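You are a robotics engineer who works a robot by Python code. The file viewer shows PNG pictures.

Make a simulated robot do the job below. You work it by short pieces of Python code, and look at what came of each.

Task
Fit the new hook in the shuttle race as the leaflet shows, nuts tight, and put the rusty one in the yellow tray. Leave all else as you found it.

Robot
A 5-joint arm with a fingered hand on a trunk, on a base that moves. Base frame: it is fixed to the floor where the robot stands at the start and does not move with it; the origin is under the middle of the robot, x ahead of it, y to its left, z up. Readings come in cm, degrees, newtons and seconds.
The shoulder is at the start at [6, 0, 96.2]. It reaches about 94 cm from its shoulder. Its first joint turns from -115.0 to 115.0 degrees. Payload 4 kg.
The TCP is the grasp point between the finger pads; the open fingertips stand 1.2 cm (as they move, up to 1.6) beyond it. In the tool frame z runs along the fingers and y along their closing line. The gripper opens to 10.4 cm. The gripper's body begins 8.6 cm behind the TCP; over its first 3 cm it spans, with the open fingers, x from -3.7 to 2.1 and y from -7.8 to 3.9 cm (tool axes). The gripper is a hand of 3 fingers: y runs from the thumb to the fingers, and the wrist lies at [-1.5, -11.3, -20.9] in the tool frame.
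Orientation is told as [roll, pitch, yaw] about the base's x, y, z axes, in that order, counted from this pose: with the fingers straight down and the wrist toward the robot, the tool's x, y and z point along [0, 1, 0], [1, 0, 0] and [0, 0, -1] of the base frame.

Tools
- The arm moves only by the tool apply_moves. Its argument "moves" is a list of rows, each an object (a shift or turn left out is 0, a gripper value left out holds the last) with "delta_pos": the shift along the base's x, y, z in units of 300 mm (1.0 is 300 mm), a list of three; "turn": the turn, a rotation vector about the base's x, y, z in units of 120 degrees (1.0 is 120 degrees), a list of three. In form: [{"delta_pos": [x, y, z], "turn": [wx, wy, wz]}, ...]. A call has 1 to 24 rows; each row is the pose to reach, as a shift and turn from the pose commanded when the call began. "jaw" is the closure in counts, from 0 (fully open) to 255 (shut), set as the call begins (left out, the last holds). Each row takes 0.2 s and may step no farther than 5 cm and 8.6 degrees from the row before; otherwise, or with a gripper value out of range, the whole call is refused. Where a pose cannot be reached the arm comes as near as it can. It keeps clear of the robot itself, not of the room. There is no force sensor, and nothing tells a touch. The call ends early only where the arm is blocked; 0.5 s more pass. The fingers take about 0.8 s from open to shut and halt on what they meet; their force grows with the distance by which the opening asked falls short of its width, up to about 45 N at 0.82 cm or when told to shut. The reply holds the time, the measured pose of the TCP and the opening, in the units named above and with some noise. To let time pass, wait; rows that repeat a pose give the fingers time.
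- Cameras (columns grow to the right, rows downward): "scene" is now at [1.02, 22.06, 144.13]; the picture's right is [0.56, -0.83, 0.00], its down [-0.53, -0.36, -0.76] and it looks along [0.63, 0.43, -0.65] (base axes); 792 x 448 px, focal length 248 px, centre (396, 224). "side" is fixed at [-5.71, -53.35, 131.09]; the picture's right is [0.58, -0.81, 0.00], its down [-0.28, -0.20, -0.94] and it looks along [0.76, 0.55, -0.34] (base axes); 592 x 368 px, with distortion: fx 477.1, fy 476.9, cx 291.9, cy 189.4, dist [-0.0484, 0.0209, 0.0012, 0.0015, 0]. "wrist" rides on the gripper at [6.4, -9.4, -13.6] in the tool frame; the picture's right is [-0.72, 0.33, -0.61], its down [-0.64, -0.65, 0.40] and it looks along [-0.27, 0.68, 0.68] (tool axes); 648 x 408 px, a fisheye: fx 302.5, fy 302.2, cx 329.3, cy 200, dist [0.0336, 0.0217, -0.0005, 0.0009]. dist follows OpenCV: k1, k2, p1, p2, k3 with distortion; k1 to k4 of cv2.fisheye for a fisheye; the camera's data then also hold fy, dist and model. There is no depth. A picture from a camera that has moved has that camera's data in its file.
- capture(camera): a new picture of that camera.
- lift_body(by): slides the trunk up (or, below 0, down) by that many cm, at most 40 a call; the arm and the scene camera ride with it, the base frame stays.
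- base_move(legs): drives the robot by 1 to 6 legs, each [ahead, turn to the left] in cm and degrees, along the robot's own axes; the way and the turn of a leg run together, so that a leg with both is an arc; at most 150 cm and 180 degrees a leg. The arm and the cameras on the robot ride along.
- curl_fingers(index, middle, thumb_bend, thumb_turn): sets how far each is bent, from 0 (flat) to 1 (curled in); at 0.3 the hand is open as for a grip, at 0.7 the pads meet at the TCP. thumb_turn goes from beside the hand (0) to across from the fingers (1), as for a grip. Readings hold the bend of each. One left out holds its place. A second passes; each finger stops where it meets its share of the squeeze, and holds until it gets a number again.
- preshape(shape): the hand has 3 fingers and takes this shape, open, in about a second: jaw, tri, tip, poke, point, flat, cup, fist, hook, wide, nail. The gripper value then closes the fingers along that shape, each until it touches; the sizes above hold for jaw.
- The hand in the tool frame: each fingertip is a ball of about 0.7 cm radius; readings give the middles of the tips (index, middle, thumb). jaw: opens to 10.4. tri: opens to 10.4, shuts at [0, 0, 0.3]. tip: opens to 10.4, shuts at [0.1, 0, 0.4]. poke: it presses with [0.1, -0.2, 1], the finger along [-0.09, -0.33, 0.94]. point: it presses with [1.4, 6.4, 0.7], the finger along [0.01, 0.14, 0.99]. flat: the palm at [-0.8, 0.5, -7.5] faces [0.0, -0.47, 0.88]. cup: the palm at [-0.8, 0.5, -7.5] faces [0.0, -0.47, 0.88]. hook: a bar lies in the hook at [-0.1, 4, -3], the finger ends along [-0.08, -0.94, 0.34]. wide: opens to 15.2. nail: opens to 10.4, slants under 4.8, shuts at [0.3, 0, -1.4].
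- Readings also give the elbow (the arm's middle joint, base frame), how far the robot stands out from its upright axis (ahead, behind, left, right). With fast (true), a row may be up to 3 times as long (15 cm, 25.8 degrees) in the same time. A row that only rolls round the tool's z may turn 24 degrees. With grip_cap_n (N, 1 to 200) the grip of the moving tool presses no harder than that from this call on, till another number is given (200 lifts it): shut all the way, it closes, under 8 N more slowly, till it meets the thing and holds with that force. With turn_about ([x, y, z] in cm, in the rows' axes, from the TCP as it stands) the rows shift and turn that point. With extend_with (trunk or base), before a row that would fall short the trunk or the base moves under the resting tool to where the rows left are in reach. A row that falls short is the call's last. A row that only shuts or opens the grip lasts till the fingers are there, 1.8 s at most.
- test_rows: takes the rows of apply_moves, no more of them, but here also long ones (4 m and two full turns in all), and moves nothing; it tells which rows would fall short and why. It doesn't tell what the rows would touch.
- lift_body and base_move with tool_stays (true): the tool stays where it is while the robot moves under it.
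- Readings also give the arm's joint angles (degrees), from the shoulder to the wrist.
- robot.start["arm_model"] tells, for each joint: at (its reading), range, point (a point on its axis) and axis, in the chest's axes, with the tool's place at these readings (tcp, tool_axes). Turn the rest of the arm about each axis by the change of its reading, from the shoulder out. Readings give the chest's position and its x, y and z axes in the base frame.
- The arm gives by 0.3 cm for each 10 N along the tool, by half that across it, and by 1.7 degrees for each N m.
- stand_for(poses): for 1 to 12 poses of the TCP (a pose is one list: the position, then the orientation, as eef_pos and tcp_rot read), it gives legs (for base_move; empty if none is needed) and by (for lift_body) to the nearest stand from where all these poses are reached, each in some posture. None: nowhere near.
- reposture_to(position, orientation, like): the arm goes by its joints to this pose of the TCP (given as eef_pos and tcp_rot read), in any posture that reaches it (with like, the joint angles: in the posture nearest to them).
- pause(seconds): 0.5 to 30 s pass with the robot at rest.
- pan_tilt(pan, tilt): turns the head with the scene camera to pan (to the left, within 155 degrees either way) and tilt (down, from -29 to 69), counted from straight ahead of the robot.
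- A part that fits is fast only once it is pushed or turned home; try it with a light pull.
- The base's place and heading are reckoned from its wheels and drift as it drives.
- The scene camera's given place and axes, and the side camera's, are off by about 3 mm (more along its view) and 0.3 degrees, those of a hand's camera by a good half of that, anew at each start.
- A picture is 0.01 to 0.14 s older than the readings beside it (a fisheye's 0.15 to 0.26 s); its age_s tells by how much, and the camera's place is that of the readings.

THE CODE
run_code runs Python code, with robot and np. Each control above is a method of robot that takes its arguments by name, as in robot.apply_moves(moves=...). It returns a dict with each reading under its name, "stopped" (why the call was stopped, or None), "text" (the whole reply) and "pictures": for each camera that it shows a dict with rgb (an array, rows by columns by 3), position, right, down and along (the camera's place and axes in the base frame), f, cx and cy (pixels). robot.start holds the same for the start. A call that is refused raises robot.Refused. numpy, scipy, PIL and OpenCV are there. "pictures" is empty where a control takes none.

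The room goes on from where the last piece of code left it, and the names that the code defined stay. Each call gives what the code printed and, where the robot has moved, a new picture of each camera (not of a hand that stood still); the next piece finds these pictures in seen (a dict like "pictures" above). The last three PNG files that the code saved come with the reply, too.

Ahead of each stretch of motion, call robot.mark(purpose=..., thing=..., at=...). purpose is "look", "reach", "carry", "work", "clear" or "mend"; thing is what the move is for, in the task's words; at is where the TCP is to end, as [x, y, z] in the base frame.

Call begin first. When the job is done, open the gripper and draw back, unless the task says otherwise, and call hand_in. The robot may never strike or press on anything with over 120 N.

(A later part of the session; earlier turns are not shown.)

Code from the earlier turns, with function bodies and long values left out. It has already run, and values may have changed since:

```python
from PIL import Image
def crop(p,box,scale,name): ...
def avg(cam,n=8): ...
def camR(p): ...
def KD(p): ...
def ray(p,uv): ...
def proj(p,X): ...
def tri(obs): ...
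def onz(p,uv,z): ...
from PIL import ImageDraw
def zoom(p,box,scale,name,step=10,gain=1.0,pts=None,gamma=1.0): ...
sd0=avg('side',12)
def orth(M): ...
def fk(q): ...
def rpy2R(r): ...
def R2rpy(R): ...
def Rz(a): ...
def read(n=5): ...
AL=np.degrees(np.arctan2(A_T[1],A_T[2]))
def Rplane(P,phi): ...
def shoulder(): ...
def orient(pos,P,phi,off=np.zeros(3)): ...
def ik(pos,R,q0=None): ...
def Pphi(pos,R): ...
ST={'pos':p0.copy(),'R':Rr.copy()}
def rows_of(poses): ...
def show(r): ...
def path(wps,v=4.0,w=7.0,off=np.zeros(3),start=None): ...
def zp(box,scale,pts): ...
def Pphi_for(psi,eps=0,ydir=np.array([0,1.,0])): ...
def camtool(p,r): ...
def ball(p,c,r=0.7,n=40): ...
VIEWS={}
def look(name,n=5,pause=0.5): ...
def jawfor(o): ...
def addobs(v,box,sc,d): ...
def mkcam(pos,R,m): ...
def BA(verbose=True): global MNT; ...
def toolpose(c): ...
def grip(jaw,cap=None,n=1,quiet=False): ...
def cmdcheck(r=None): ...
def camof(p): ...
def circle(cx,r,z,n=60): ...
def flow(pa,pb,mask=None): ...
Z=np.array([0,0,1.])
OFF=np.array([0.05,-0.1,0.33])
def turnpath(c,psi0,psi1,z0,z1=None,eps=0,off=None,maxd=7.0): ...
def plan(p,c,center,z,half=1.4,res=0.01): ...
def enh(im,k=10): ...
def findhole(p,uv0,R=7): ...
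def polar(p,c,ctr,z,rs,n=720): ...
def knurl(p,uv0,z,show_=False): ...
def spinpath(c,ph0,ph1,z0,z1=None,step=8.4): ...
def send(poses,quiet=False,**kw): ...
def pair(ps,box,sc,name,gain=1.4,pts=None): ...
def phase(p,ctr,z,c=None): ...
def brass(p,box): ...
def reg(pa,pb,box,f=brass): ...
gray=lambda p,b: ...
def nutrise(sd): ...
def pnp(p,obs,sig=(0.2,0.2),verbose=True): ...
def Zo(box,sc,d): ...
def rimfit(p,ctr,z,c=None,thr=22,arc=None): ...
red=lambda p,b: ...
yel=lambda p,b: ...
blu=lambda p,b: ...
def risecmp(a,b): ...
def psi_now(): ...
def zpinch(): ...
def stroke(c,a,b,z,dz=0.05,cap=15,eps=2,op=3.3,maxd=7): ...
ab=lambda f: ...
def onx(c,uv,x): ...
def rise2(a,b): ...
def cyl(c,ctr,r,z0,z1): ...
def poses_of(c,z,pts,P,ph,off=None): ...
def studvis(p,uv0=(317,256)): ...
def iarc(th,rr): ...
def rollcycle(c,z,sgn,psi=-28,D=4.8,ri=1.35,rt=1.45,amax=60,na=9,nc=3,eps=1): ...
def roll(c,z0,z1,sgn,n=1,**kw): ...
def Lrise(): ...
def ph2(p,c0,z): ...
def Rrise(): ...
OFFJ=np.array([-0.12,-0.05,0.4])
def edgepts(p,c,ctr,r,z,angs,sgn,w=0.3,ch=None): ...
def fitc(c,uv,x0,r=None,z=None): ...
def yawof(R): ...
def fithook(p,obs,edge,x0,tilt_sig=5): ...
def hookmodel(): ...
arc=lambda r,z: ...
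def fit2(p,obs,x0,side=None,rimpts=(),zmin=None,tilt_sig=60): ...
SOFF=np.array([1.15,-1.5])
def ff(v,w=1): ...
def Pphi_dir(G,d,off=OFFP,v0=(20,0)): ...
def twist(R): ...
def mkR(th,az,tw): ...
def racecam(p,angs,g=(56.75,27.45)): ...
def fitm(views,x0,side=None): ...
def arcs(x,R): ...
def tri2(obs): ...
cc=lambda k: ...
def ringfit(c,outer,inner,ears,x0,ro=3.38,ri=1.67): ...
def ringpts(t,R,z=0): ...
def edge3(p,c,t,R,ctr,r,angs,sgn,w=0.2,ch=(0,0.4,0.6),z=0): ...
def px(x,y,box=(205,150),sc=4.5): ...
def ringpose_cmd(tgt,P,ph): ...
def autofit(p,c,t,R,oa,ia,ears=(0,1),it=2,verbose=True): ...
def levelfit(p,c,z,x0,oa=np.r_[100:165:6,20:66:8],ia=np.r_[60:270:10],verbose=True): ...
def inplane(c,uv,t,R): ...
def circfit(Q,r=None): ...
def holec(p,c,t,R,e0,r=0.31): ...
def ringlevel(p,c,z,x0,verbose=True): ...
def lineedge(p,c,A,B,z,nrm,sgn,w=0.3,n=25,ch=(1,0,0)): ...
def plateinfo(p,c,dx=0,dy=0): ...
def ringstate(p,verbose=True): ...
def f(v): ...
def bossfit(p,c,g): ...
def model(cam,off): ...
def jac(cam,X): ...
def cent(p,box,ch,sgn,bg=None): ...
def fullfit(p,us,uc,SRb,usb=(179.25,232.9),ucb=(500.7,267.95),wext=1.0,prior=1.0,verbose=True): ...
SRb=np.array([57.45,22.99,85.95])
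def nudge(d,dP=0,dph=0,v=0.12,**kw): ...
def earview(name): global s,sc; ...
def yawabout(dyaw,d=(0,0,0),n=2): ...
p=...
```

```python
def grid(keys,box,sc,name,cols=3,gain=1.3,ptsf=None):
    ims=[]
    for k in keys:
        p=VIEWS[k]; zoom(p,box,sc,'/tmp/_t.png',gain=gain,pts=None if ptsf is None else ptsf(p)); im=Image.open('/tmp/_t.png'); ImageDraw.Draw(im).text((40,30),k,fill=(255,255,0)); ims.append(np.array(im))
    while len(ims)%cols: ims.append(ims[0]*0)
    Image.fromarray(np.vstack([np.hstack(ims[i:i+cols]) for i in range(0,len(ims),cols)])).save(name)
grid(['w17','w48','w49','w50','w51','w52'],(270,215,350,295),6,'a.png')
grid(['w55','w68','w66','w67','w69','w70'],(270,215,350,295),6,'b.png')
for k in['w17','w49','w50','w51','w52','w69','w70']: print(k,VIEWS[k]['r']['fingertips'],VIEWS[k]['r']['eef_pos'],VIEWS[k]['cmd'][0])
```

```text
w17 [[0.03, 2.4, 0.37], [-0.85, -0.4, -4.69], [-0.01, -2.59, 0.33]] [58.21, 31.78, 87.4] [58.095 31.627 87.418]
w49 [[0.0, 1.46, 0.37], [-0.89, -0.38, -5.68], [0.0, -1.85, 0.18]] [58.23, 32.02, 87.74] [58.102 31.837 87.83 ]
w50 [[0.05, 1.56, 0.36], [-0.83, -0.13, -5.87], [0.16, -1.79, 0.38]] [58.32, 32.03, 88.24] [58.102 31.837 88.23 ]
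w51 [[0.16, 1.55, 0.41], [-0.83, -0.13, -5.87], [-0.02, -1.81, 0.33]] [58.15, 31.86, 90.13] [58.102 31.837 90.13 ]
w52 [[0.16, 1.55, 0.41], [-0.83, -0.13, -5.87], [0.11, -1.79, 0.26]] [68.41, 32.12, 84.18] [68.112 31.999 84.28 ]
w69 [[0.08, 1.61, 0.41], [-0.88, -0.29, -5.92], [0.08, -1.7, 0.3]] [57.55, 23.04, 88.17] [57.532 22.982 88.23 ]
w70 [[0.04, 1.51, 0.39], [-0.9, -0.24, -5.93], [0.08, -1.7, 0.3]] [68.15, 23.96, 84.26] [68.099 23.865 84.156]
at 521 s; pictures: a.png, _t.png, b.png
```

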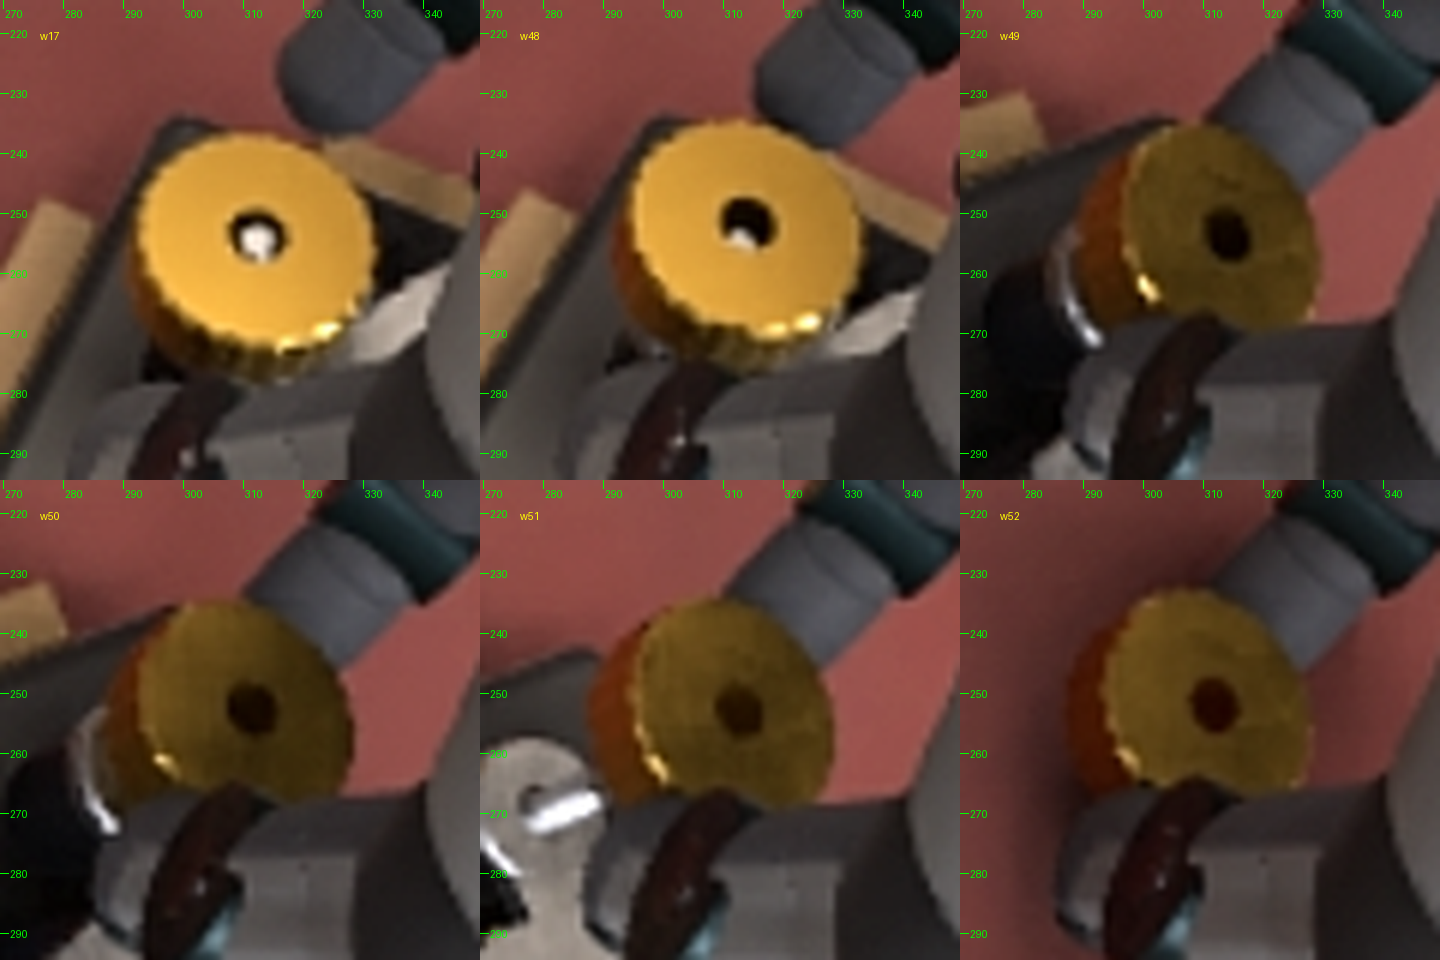

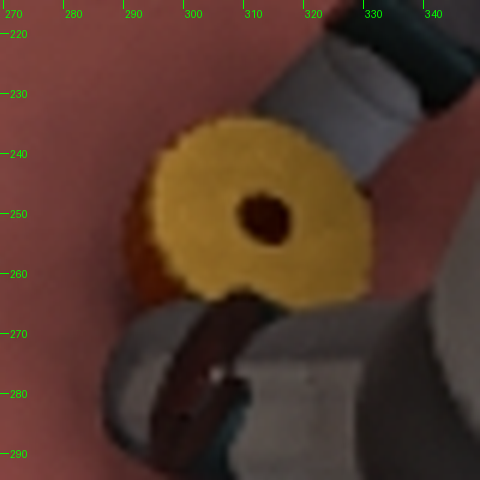

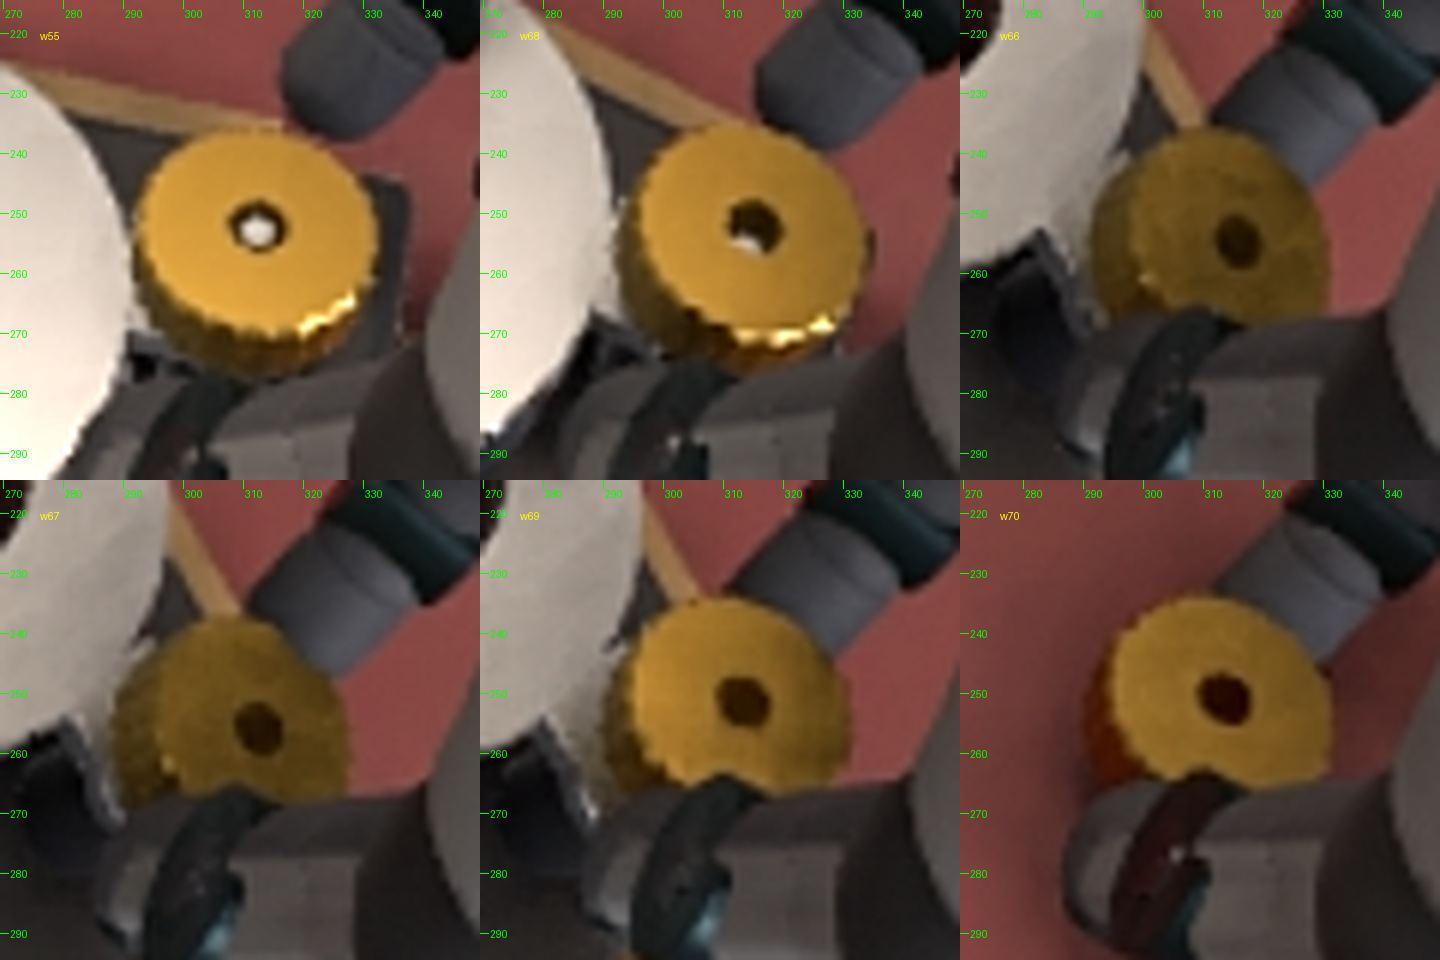

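```python
cur=ST['pos']+ST['R']@OFFJ
robot.mark(purpose='clear',thing='cover ring',at=[58.5,28.3,90.0])
r=send(path([(cur+Z*2.2,None,None,1.1),(cur+np.array([1.8,0.8,3.6]),AL,0,1.5)],off=OFFJ),quiet=True)
robot.mark(purpose='reach',thing='left nut',at=[68.0,32.0,84.2])
r=robot.preshape(shape='tip')
PN,phN,_=Pphi_for(-26,0); print(PN,phN)
NB=np.array([67.93,32.04,0])
r=send(path([(NB+np.array([-3,-1,89.3]),(AL+PN)/2+4,phN*0.65,1.8),(NB+Z*86.6,PN,phN,1.4),(NB+Z*85.6,PN,phN,0.6)],off=OFF,w=6),jaw=jawfor(3.4),grip_cap_n=12)
p=look('w130',6,0.6); c=camof(p)
er=edgepts(p,c,NB,1.17,84.18,np.r_[-80:130:10],1,ch=[0,1,0],w=0.3); x,e=fitc(c,er[:,:2],[67.9,32.05,84.18,1.17],z=84.18); print('left nut',x,e)
h=findhole(p,proj(c,np.r_[x[:2],84.18])); print('hole',onz(c,h,84.18))
zoom(p,(260,205,360,305),8,'a.png',gain=1.3,pts=er[:,:2])
```

```text
42.0350338086318 33.2914739555762
{'stopped': None, 'time': 525.8, 'eef_pos': [68.16, 32.09, 85.73], 'tcp_rot': [21.4, 0.1, -1.3], 'opening': 3.53, 'bend': [0.57, 0.93, 0.55, 1.0], 'fingertips': [[0.03, 2.48, 0.45], [-0.93, -0.41, -4.69], [0.01, -2.54, 0.29]], 'joint angles': [-24.6, 37.9, 0.0, 84.7, 0.0, 15.5, 33.2], 'chest position': [0.02, 0.08, 96.18]}
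 err pos [ 0.134  0.22  -0.159] rot [-0.161  0.104  0.091]
{'stopped': None, 'time': 526.4, 'eef_pos': [68.15, 32.08, 85.74], 'tcp_rot': [21.4, 0.1, -1.3], 'opening': 3.53, 'bend': [0.57, 0.93, 0.55, 1.0], 'fingertips': [[0.03, 2.48, 0.45], [-0.93, -0.41, -4.69], [0.01, -2.54, 0.29]], 'joint angles': [-24.6, 37.9, 0.0, 84.7, 0.0, 15.4, 33.2], 'chest position': [0.03, 0.08, 96.18]}
 err pos [ 0.124  0.21  -0.149] rot [-0.161  0.104  0.091]
 cam in cmd tool [  6.544  -9.117 -13.405]
left nut [67.946 32.139 84.18   1.15 ] 0.009927888271936889
hole [67.979 32.156 84.18 ]
at 526 s; pictures: scene, wrist, side, a.png
```

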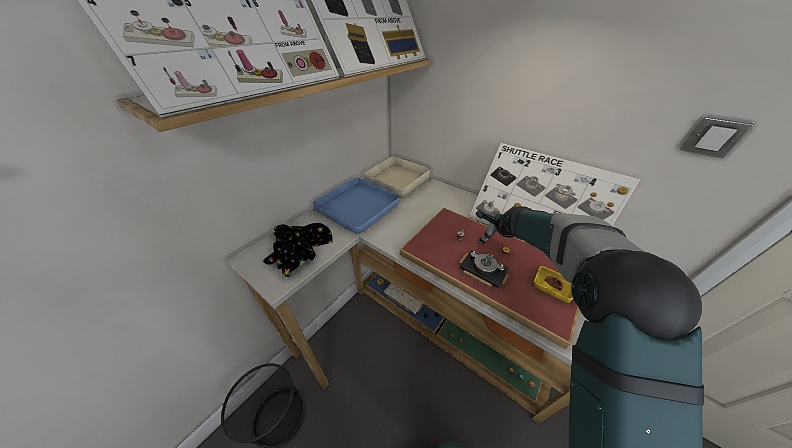

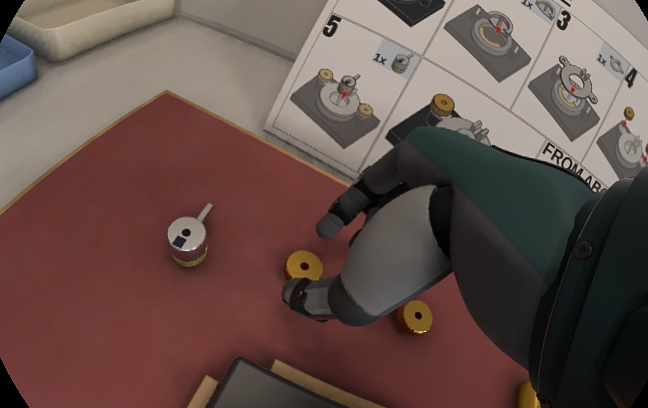

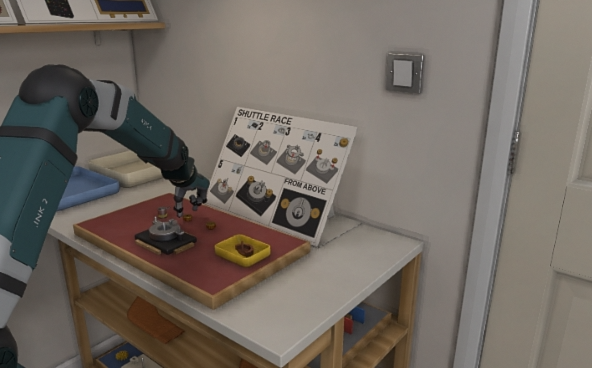

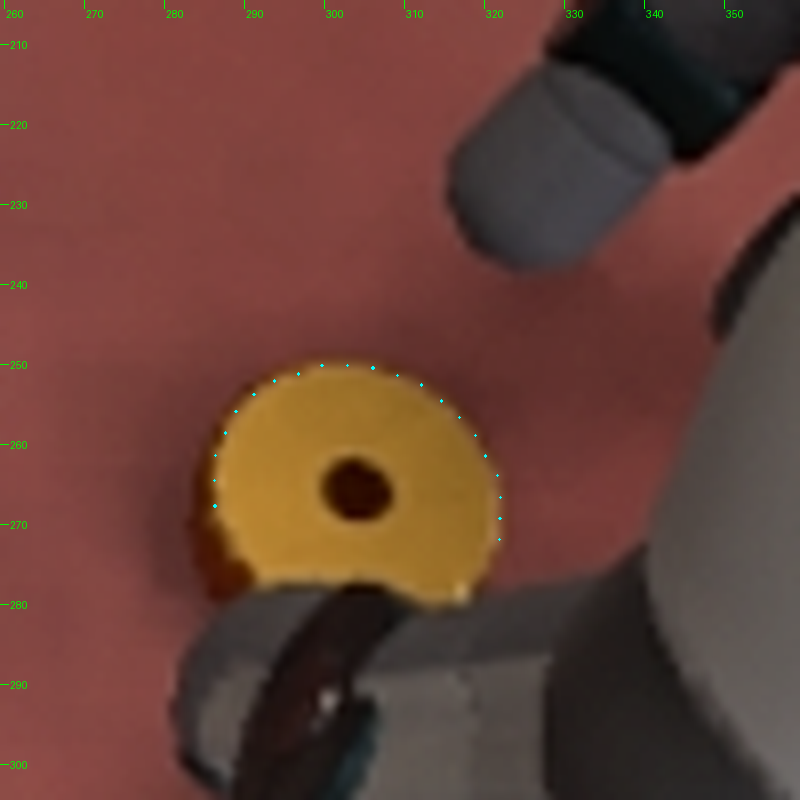

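```python
NB=np.array([67.92,32.13,0])
r=send(path([(NB+Z*84.3,PN,phN,0.7),(NB+Z*83.88,PN,phN,0.25)],off=OFF))
p=look('w131',6,0); c=camof(p); h0=findhole(p,proj(c,NB+Z*84.18)); print('hole',h0,onz(c,h0,84.18))
r=grip(255,12,n=3)
p=look('w132',6,0.5); h1=findhole(p,h0); print('hole',h1,onz(c,h1,84.18))
grid(['w131','w132'],(270,215,350,295),8,'a.png',cols=2)
```

```text
{'stopped': None, 'time': 527.5, 'eef_pos': [68.1, 32.15, 84.16], 'tcp_rot': [21.5, 0.1, -1.2], 'opening': 3.53, 'bend': [0.57, 0.93, 0.55, 1.0], 'fingertips': [[0.03, 2.48, 0.45], [-0.93, -0.41, -4.69], [0.01, -2.54, 0.29]], 'joint angles': [-24.7, 39.3, 0.0, 85.2, 0.0, 13.6, 33.3], 'chest position': [0.03, 0.08, 96.18]}
 err pos [ 0.084  0.19  -0.009] rot [-0.061  0.101  0.121]
{'stopped': None, 'time': 527.5, 'eef_pos': [68.1, 32.15, 84.16], 'tcp_rot': [21.5, 0.1, -1.2], 'opening': 3.53, 'bend': [0.57, 0.93, 0.55, 1.0], 'fingertips': [[0.03, 2.48, 0.45], [-0.93, -0.41, -4.69], [0.01, -2.54, 0.29]], 'joint angles': [-24.7, 39.3, 0.0, 85.2, 0.0, 13.6, 33.3], 'chest position': [0.03, 0.08, 96.18]}
 err pos [ 0.084  0.19  -0.009] rot [-0.061  0.101  0.121]
 cam in cmd tool [  6.668  -9.178 -13.366]
hole [313.038 256.049] [67.812 32.094 84.18 ]
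{'stopped': None, 'time': 529.4, 'eef_pos': [68.1, 32.15, 84.19], 'tcp_rot': [21.5, 0.1, -1.2], 'opening': 1.95, 'bend': [0.64, 0.98, 0.61, 1.0], 'fingertips': [[-0.02, 1.32, 0.38], [-0.92, -0.28, -5.53], [0.03, -1.93, 0.24]], 'joint angles': [-24.7, 39.3, 0.0, 85.2, 0.0, 13.6, 33.3], 'chest position': [0.03, 0.08, 96.18]}
 err pos [0.084 0.19  0.021] rot [-0.061  0.101  0.121]
{'stopped': None, 'time': 529.9, 'eef_pos': [68.1, 32.15, 84.19], 'tcp_rot': [21.5, 0.1, -1.2], 'opening': 1.95, 'bend': [0.64, 1.0, 0.61, 1.0], 'fingertips': [[-0.02, 1.32, 0.38], [-0.88, -0.34, -5.75], [0.03, -1.93, 0.24]], 'joint angles': [-24.7, 39.3, 0.0, 85.2, 0.0, 13.6, 33.3], 'chest position': [0.03, 0.08, 96.18]}
 err pos [0.084 0.19  0.021] rot [-0.061  0.101  0.121]
 cam in cmd tool [  6.675  -9.188 -13.385]
hole [313.246 256.409] [67.796 32.075 84.18 ]
at 530 s; pictures: scene, wrist, side, _t.png, a.png
```

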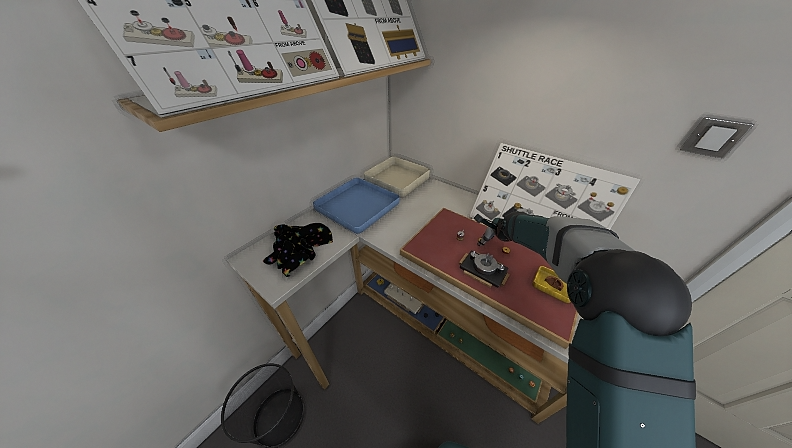

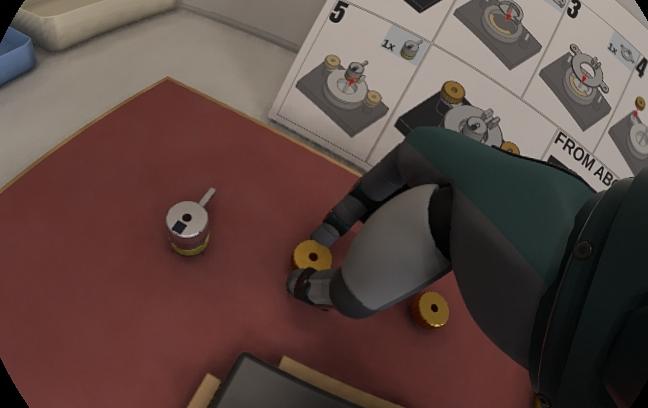

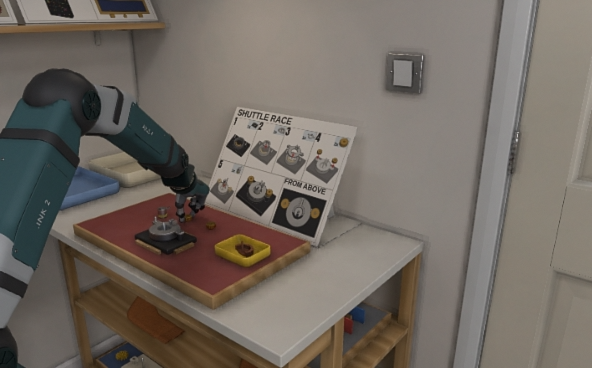

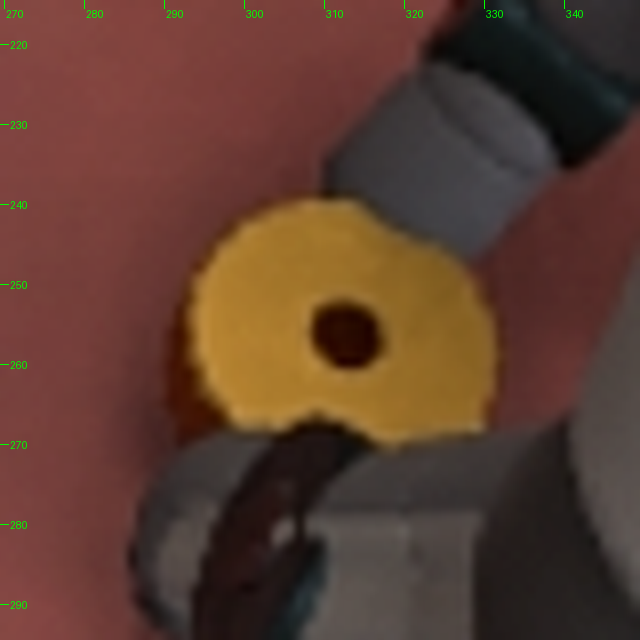

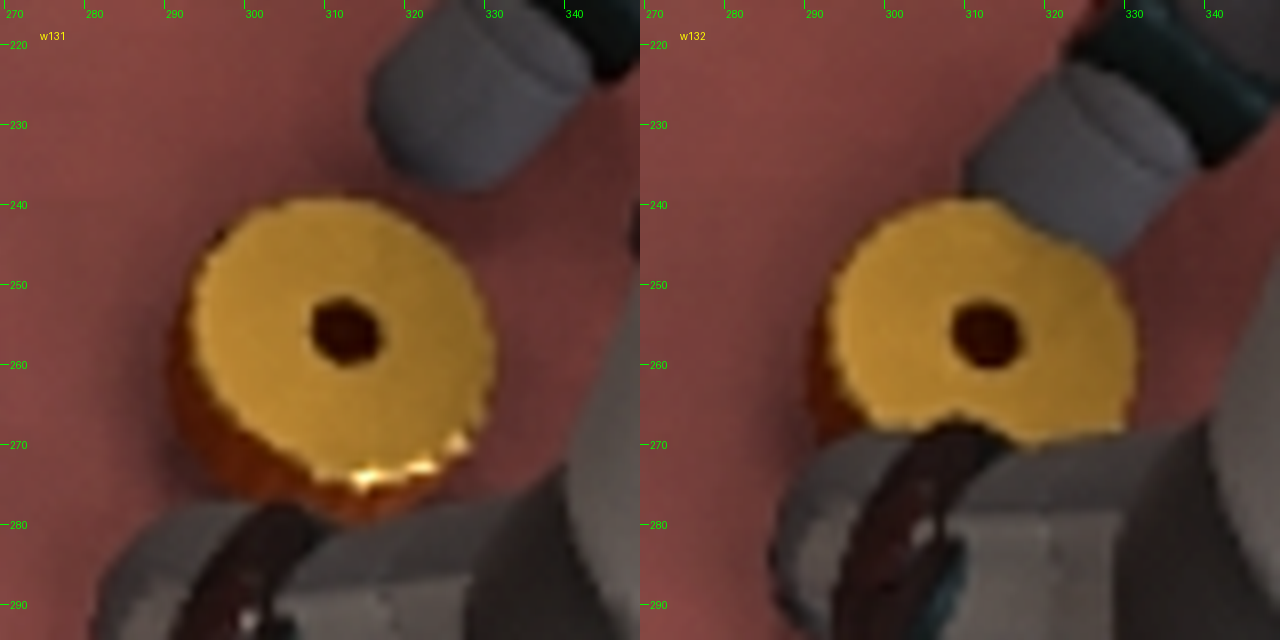

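```python
ze=p['r']['eef_pos'][2]-ST['pos'][2]
nw=onz(c,h1,84.18-ze); nT=ST['R'].T@(nw-ST['pos']); aT=ST['R'].T@Z; print(nT)
SLc=np.array([57.92,31.78,0])
robot.mark(purpose='carry',thing='left nut',at=[58.1,31.7,87.9])
r=send(path([(nw+Z*0.8,PN,phN,0.4),(nw+np.array([-1.5,0,3.8]),PN,phN,1.5),(nw+np.array([-4.5,-0.1,5.6]),PN,phN,1.8),(SLc+np.array([0.8,0,90.0]),PN,phN,1.6),(SLc+Z*89.3,PN,phN,0.5)],off=nT))
p=look('w133',8,0.6); c=camof(p); h=findhole(p,h1); print('hole',h)
zoom(p,(230,180,400,380),5,'a.png',gain=1.3,pts=proj(c,ringpts(np.array([56.75,27.4,86.27]),Rz(-3.2))))
s=avg('side',10); u=proj(s,SLc+Z*87.5)+SOFF; print(u)
zoom(s,(int(u[0])-15,int(u[1])-15,int(u[0])+15,int(u[1])+15),24,'b.png',gain=1.3,step=5)
sc=avg('scene',10); u=proj(sc,SLc+Z*87.5)+[0.2,-3.1]; print(u)
zoom(sc,(int(u[0])-15,int(u[1])-15,int(u[0])+15,int(u[1])+15),24,'c.png',gain=1.1,step=5)
```

```text
[ 0.098 -0.209  0.049]
{'stopped': None, 'time': 533.0, 'eef_pos': [58.32, 31.84, 89.26], 'tcp_rot': [21.5, -0.2, 2.3], 'opening': 1.95, 'bend': [0.64, 1.0, 0.61, 1.0], 'fingertips': [[-0.02, 1.32, 0.38], [-0.89, -0.29, -5.94], [0.03, -1.93, 0.24]], 'joint angles': [-28.3, 22.0, 0.0, 104.3, 0.0, 11.5, 33.3], 'chest position': [0.03, 0.07, 96.18]}
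 err pos [ 0.186  0.161 -0.05 ] rot [-0.055 -0.202 -0.019]
{'stopped': None, 'time': 533.6, 'eef_pos': [58.32, 31.86, 89.24], 'tcp_rot': [21.5, -0.2, 2.3], 'opening': 1.69, 'bend': [0.63, 1.0, 0.62, 1.0], 'fingertips': [[-0.03, 1.57, 0.36], [-0.89, -0.29, -5.94], [0.18, -1.88, 0.34]], 'joint angles': [-28.3, 22.1, 0.0, 104.3, 0.0, 11.4, 33.3], 'chest position': [0.02, 0.08, 96.18]}
 err pos [ 0.186  0.181 -0.07 ] rot [-0.055 -0.202 -0.019]
 cam in cmd tool [  6.508  -9.137 -13.525]
hole [313.073 256.4  ]
[154.867 216.404]
[473.746 250.955]
at 534 s; pictures: scene, wrist, side, a.png, b.png, c.png
```

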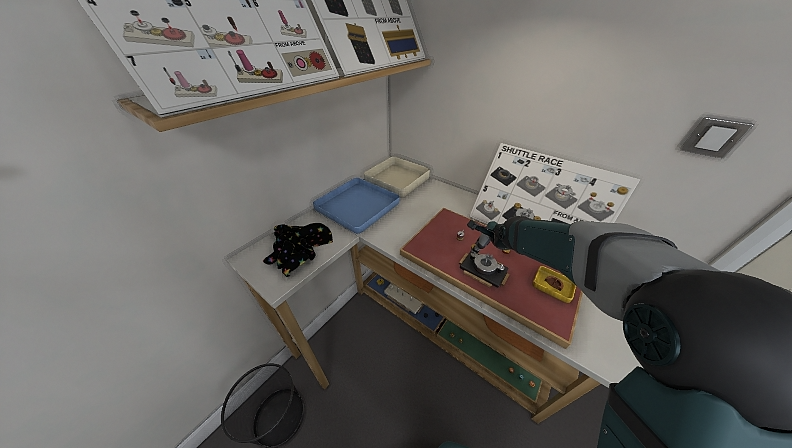

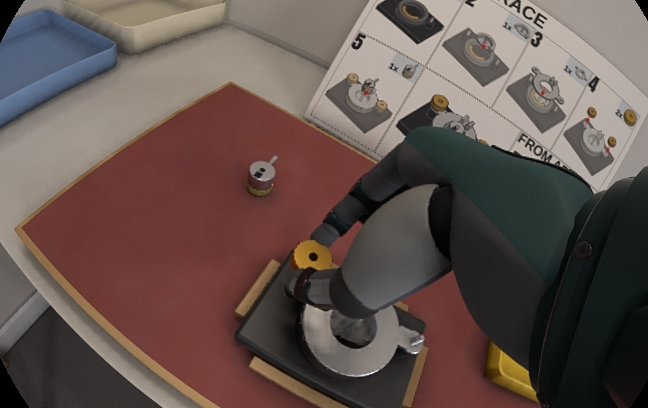

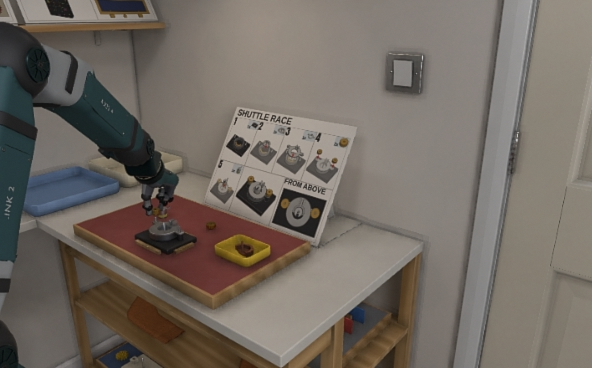

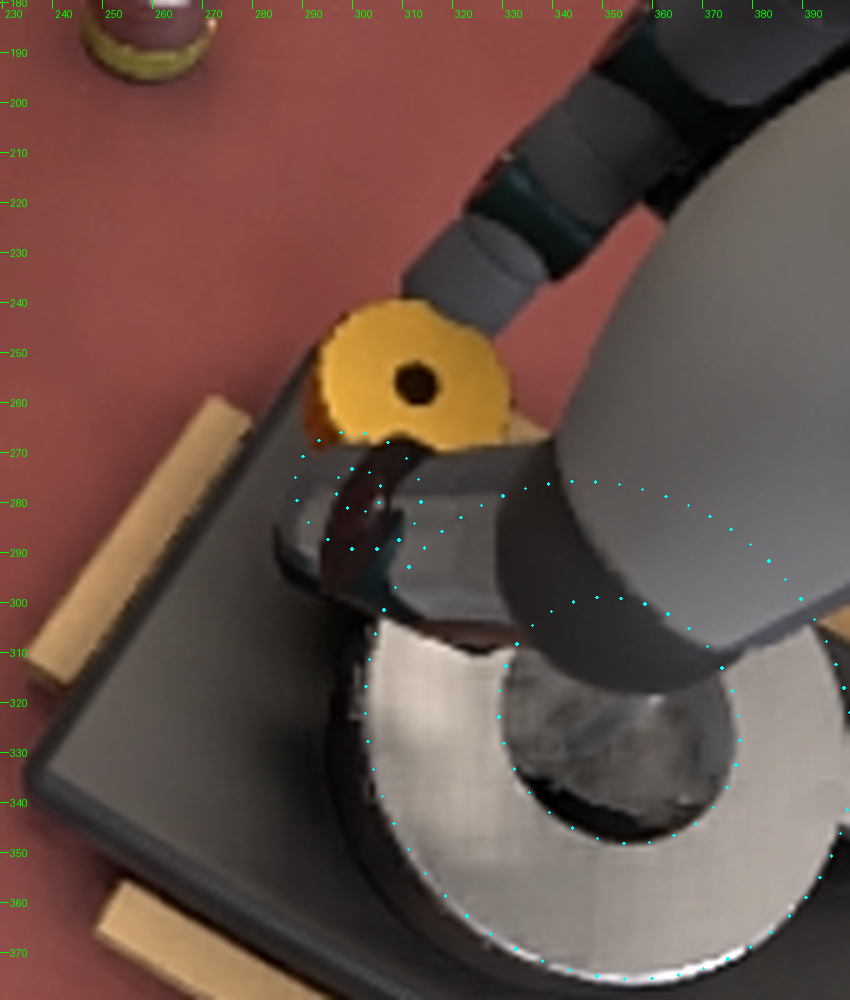

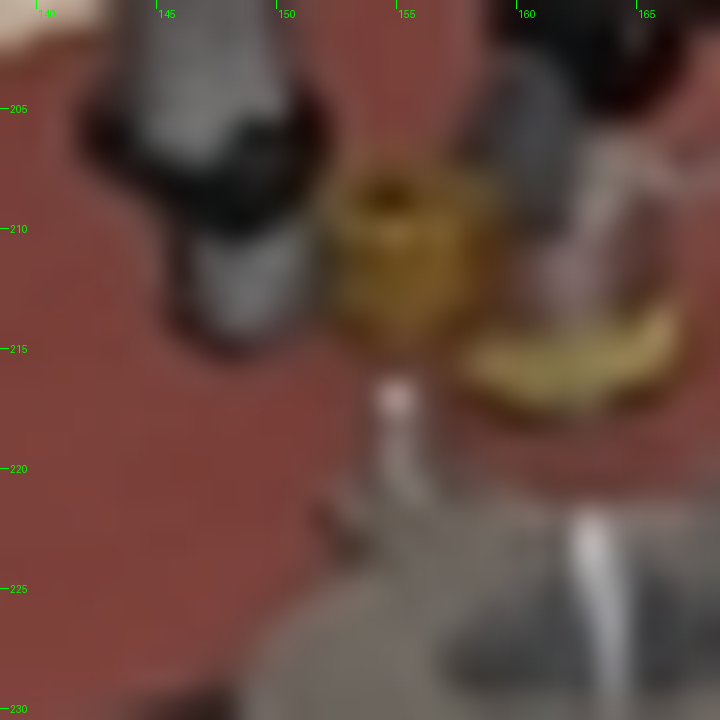

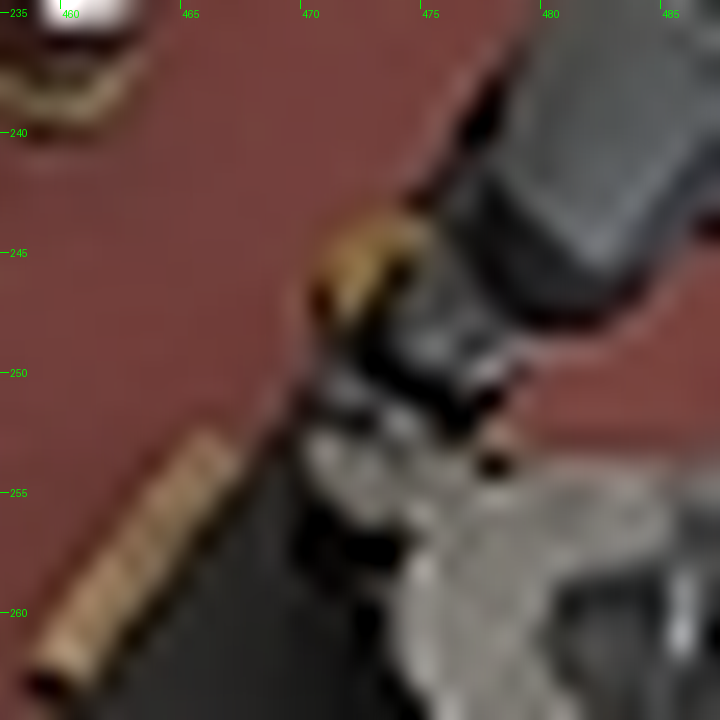

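```python
def camz(p):
    c=dict(camof(p)); c['position']=c['position']+Z*(p['r']['eef_pos'][2]-p['cmd'][0][2]); return c
def ringctr(p,c,g=(56.75,27.42),ia=np.r_[130:300:5],oa=np.r_[185:280:5],verbose=False):
    t=np.r_[g,86.27]; R=np.eye(3)
    for w_ in(0.25,0.12):
        ei=edge3(p,c,t,R,(0,0),1.635,ia,-1,w=w_); ei=ei[(ei[:,1]<404)]
        Q=inplane(c,ei[:,:2],t,R); v,e=circfit(Q,1.635); t=t+np.r_[v[:2],0]
    vf,_=circfit(Q)
    if verbose: print('ring',t[:2].round(3),'r free %.3f res %.3f'%(vf[2],e))
    return t,ei[:,:2]
def leftedge(p,c,y0=33.5):
    L=lineedge(p,c,(53.6,y0+0.175),(58.5,y0-0.09),84.45,(0,1),1,w=0.3); f=np.polyfit(L[:,0]-56.8,L[:,1],1); return f[1],np.degrees(f[0]),np.std(L[:,1]-np.polyval(f,L[:,0]-56.8))
ims=[]
for k,zt in(('w17',87.54),('w26',87.54),('w44',87.8),('w47',87.88),('w48',87.9)):
    p=VIEWS[k]; c=camz(p); t,pts=ringctr(p,c,verbose=True); h=findhole(p,proj(c,[57.95,31.8,zt])); q=onz(c,h,zt)
    print(k,'nut-ring',(q-t)[:2].round(3),'edge',np.round(leftedge(p,c),3))
p=VIEWS['w133']; c=camz(p); t,pts=ringctr(p,c,verbose=True); print('edge',np.round(leftedge(p,c),3))
ze=p['r']['eef_pos'][2]-p['cmd'][0][2]; q=onz(c,findhole(p,h1),89.3+ze); print('nut',q,'nut-ring',(q-t)[:2])
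grid(['w17','w48','w133'],(280,225,430,385),3.4,'a.png',ptsf=lambda p:ringctr(p,camz(p))[1])
```

```text
ring [56.81  27.557] r free 1.624 res 0.037
w17 nut-ring [1.154 4.28 ] edge [33.739 -2.766  0.04 ]
ring [56.636 27.632] r free 1.671 res 0.032
w26 nut-ring [1.143 4.248] edge [33.704 -2.54   0.027]
ring [56.648 27.585] r free 1.629 res 0.021
w44 nut-ring [1.049 4.241] edge [33.693 -2.522  0.039]
ring [56.826 27.409] r free 1.631 res 0.024
w47 nut-ring [1.143 4.26 ] edge [33.719 -1.557  0.056]
ring [56.85  27.515] r free 1.638 res 0.029
w48 nut-ring [1.127 4.305] edge [33.676 -2.645  0.041]
ring [56.687 27.435] r free 1.617 res 0.015
edge [33.677 -2.945  0.045]
nut [57.915 31.789 89.23 ] nut-ring [1.228 4.354]
at 534 s; pictures: _t.png, a.png
```

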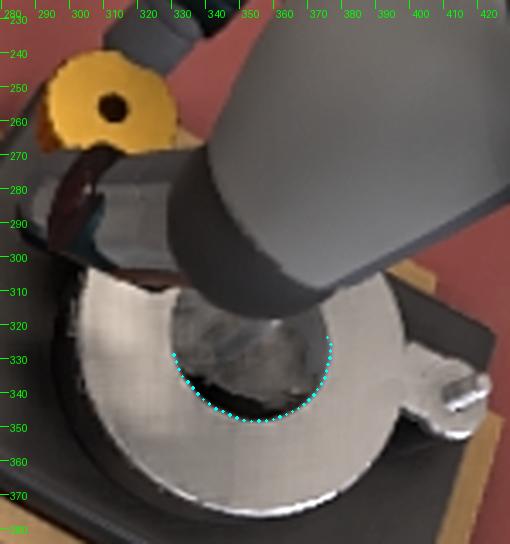

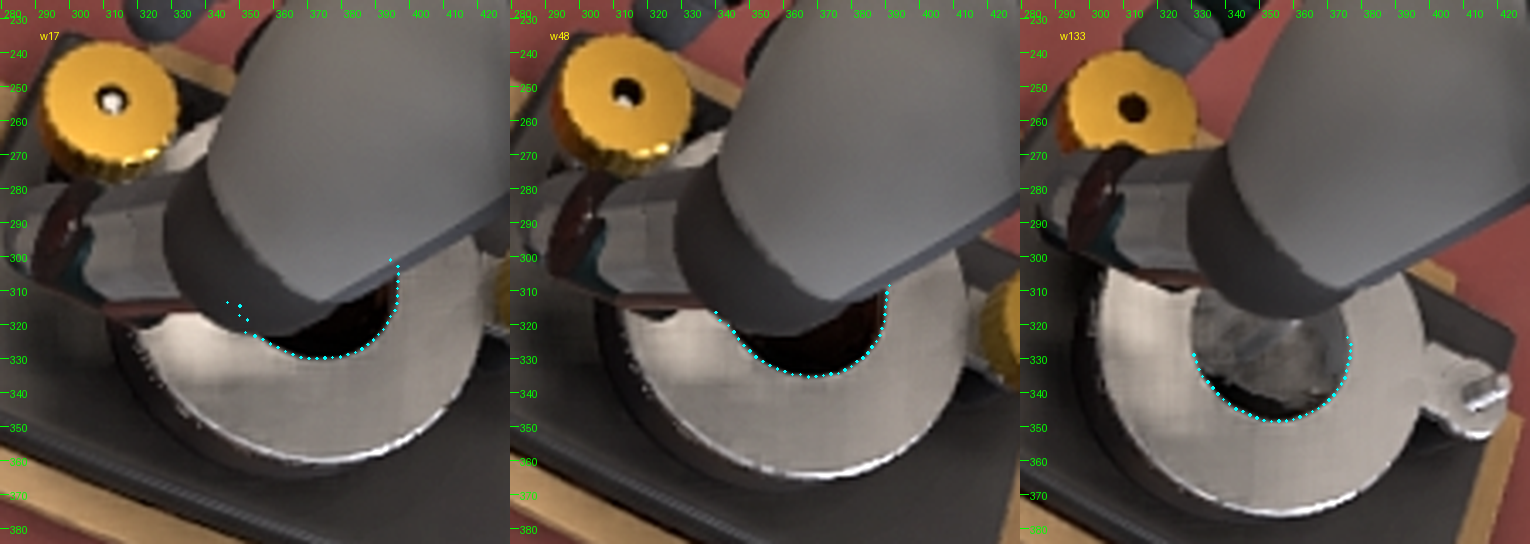

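```python
s=avg('side',20)
print('plate shift',reg(sd0,s,(160,236,196,256),gray),reg(sd0,s,(135,230,160,250),gray))
Jl=jac(s,SLc+Z*88); print(Jl)
ims=[]
for q in(sd0,s):
    zoom(q,(143,203,169,229),26,'/tmp/_t.png',gain=1.3,step=5); ims.append(np.array(Image.open('/tmp/_t.png')))
Image.fromarray(np.hstack(ims)).save('a.png')
np.set_printoptions(linewidth=200)
print(np.round(brass(sd0,(147,212,163,225))*100).astype(int)); print(np.round(brass(s,(147,205,163,217))*100).astype(int))
print(np.round(s['rgb'][214:224,151:160,1:].mean(2)).astype(int))
```

```text
plate shift [0.096 0.018] [-0.028  0.067]
[[ 3.446 -2.792 -0.427]
 [-1.371 -0.989 -3.979]]
[[ 7  7  7  7  7  7  8  8  8  8  8  8  8  5  6  6]
 [ 7  7  7  8  8 11 12 13 15 13 13 12  9  8  6  8]
 [ 6  6  8 11 15 19 21 24 25 25 25 21 16 10  8  8]
 [ 5  7 11 18 25 30 34 32 36 37 36 34 26 16  9  8]
 [ 6  8 15 25 34 41 46 44 54 50 48 42 33 20 10  8]
 [ 7  9 18 29 40 47 47 48 47 50 51 47 42 25 13  8]
 [ 8  9 18 37 44 47 50 51 45 42 47 51 49 27 11  6]
 [ 8  8 16 32 52 58 63 57 63 60 58 50 42 23 11  7]
 [ 7  7 12 23 39 51 54 50 56 54 50 41 29 17  9  6]
 [ 7  8  9 13 20 35 42 39 46 46 46 35 22 12  9  7]
 [ 6  6  6  9 10 18 26 39 44 34 22 18 13  8  7  7]
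 [ 6  6  5  6  6  9  9 10 13 12 12  9  7  4  7  8]
 [ 6  6  5  6  6  7  9  9  8  9  7  7  4  7  7  6]]
[[ 0  1  0  1  6  6  7  7  7  7  6  3  0 -4 -3 -4]
 [ 0  0  0  3  9 14 10 11 11 11  9  6  0 -3 -3 -2]
 [-1 -2  0  3 15 20 16 21 23 21 21 19  8  0 -2  0]
 [ 0  0  0  7 22 24 28 37 41 37 34 29 19  5  0  2]
 [ 4  0  4  4 18 23 37 59 68 50 46 38 27 15  4  3]
 [ 3  0  0  2  9 24 34 44 43 49 44 47 39 22  6  2]
 [ 0  0  0  1  6 24 44 54 52 56 50 54 40 17  4  0]
 [ 2  1  0  0  4 20 41 53 55 54 49 47 36 15  4  0]
 [ 0  0 -1  0  5 21 38 47 51 49 47 45 33 17  7  5]
 [ 0  0 -1  0  5 19 36 43 40 40 45 45 36 26 20 16]
 [ 4  2  2  2  5 11 19 27 26 28 33 35 34 35 33 31]
 [ 6  5  4  4  6  7  9 12 10 12 22 28 32 35 36 36]]
[[ 42  35  29  32  43  42  31  28  35]
 [ 46  44  36  34  40  40  33  41  57]
 [ 47  44  44  43  52  46  38  48  64]
 [ 46  44  47  59 105  64  38  30  34]
 [ 46  46  47  52  82  62  42  36  30]
 [ 46  46  48  54  82  63  45  43  44]
 [ 48  48  52  56  85  69  53  52  50]
 [ 48  52  62  60  76  82  60  58  62]
 [ 48  40  60  66  69  72  73  71  76]
 [ 50  44  42  55  69  71  73  76  77]]
at 534 s; pictures: _t.png, a.png
```

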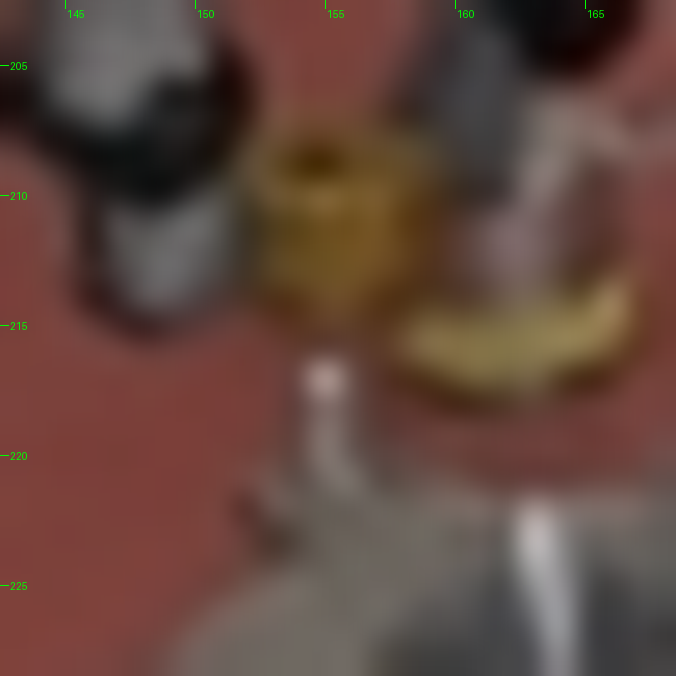

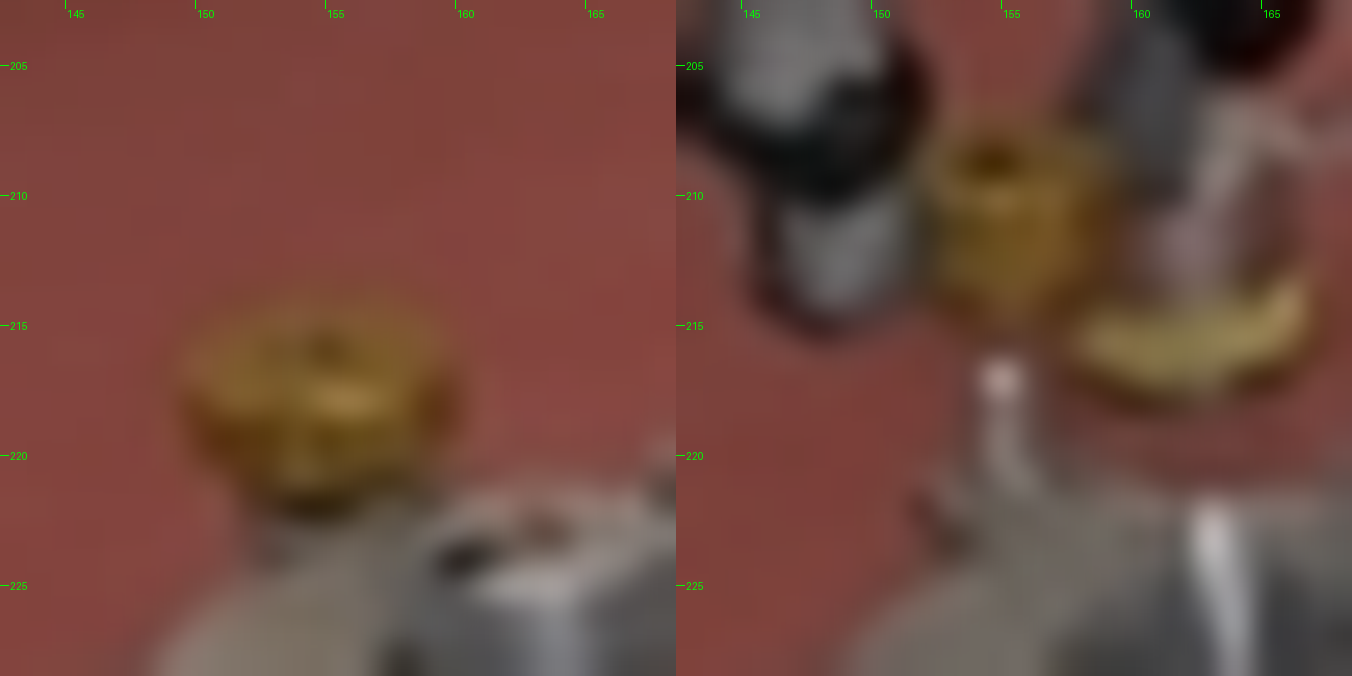

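```python
def nnudge(d,v=0.12,**kw):
    cur=ST['pos']+ST['R']@nT
    return send(path([(cur+np.array(d),None,None,v)],off=nT),quiet=True,**kw)
def nutview(name,side='L',n=8):
    global s
    p=look(name,n,0.5); c=camz(p); ze=p['r']['eef_pos'][2]-p['cmd'][0][2]
    t,pts=ringctr(p,c,verbose=True,**({} if side=='L' else RKW)); h=findhole(p,h1); zt=(p['cmd'][0]+p['cmd'][1]@nT)[2]+ze; q=onz(c,h,zt)
    print('hole px',h.round(2),'(free',h1.round(2),') nut top z %.2f'%zt,'nut-ring',(q-t)[:2].round(3))
    if side=='L': e=leftedge(p,c); print('edge',np.round(e,3),'nut y - edge %.3f'%(q[1]-e[0]))
    s=avg('side',12)
    zoom(p,(280,220,350,290),9,'/tmp/_1.png',gain=1.3)
    bx=(143,203,169,229) if side=='L' else (166,212,192,238)
    zoom(s,bx,24.24,'/tmp/_2.png',gain=1.3,step=5)
    Image.fromarray(np.hstack([np.array(Image.open('/tmp/_%d.png'%i))[:630] for i in(1,2)])).save('a.png')
    return p
nnudge([-0.09,0.0,-0.42],v=0.15)
p=nutview('w134')
```

```text
{'stopped': None, 'time': 535.0, 'eef_pos': [58.19, 31.93, 88.88], 'tcp_rot': [21.5, -0.2, 2.3], 'opening': 1.68, 'bend': [0.63, 1.0, 0.62, 1.0], 'fingertips': [[0.14, 1.49, 0.42], [-0.89, -0.29, -5.94], [0.18, -1.88, 0.34]], 'joint angles': [-28.4, 22.2, 0.0, 104.9, 0.0, 10.7, 33.3], 'chest position': [0.03, 0.08, 96.18]}
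 err pos [ 0.146  0.251 -0.01 ] rot [-0.055 -0.202 -0.059]
 cam in cmd tool [  6.541  -9.247 -13.608]
ring [56.792 27.474] r free 1.638 res 0.012
hole px [312.85 254.58] (free [313.25 256.41] ) nut top z 88.87 nut-ring [1.135 4.375]
edge [33.75  -2.334  0.037] nut y - edge -1.901
at 535 s; pictures: scene, wrist, side, _1.png, _2.png, a.png
```

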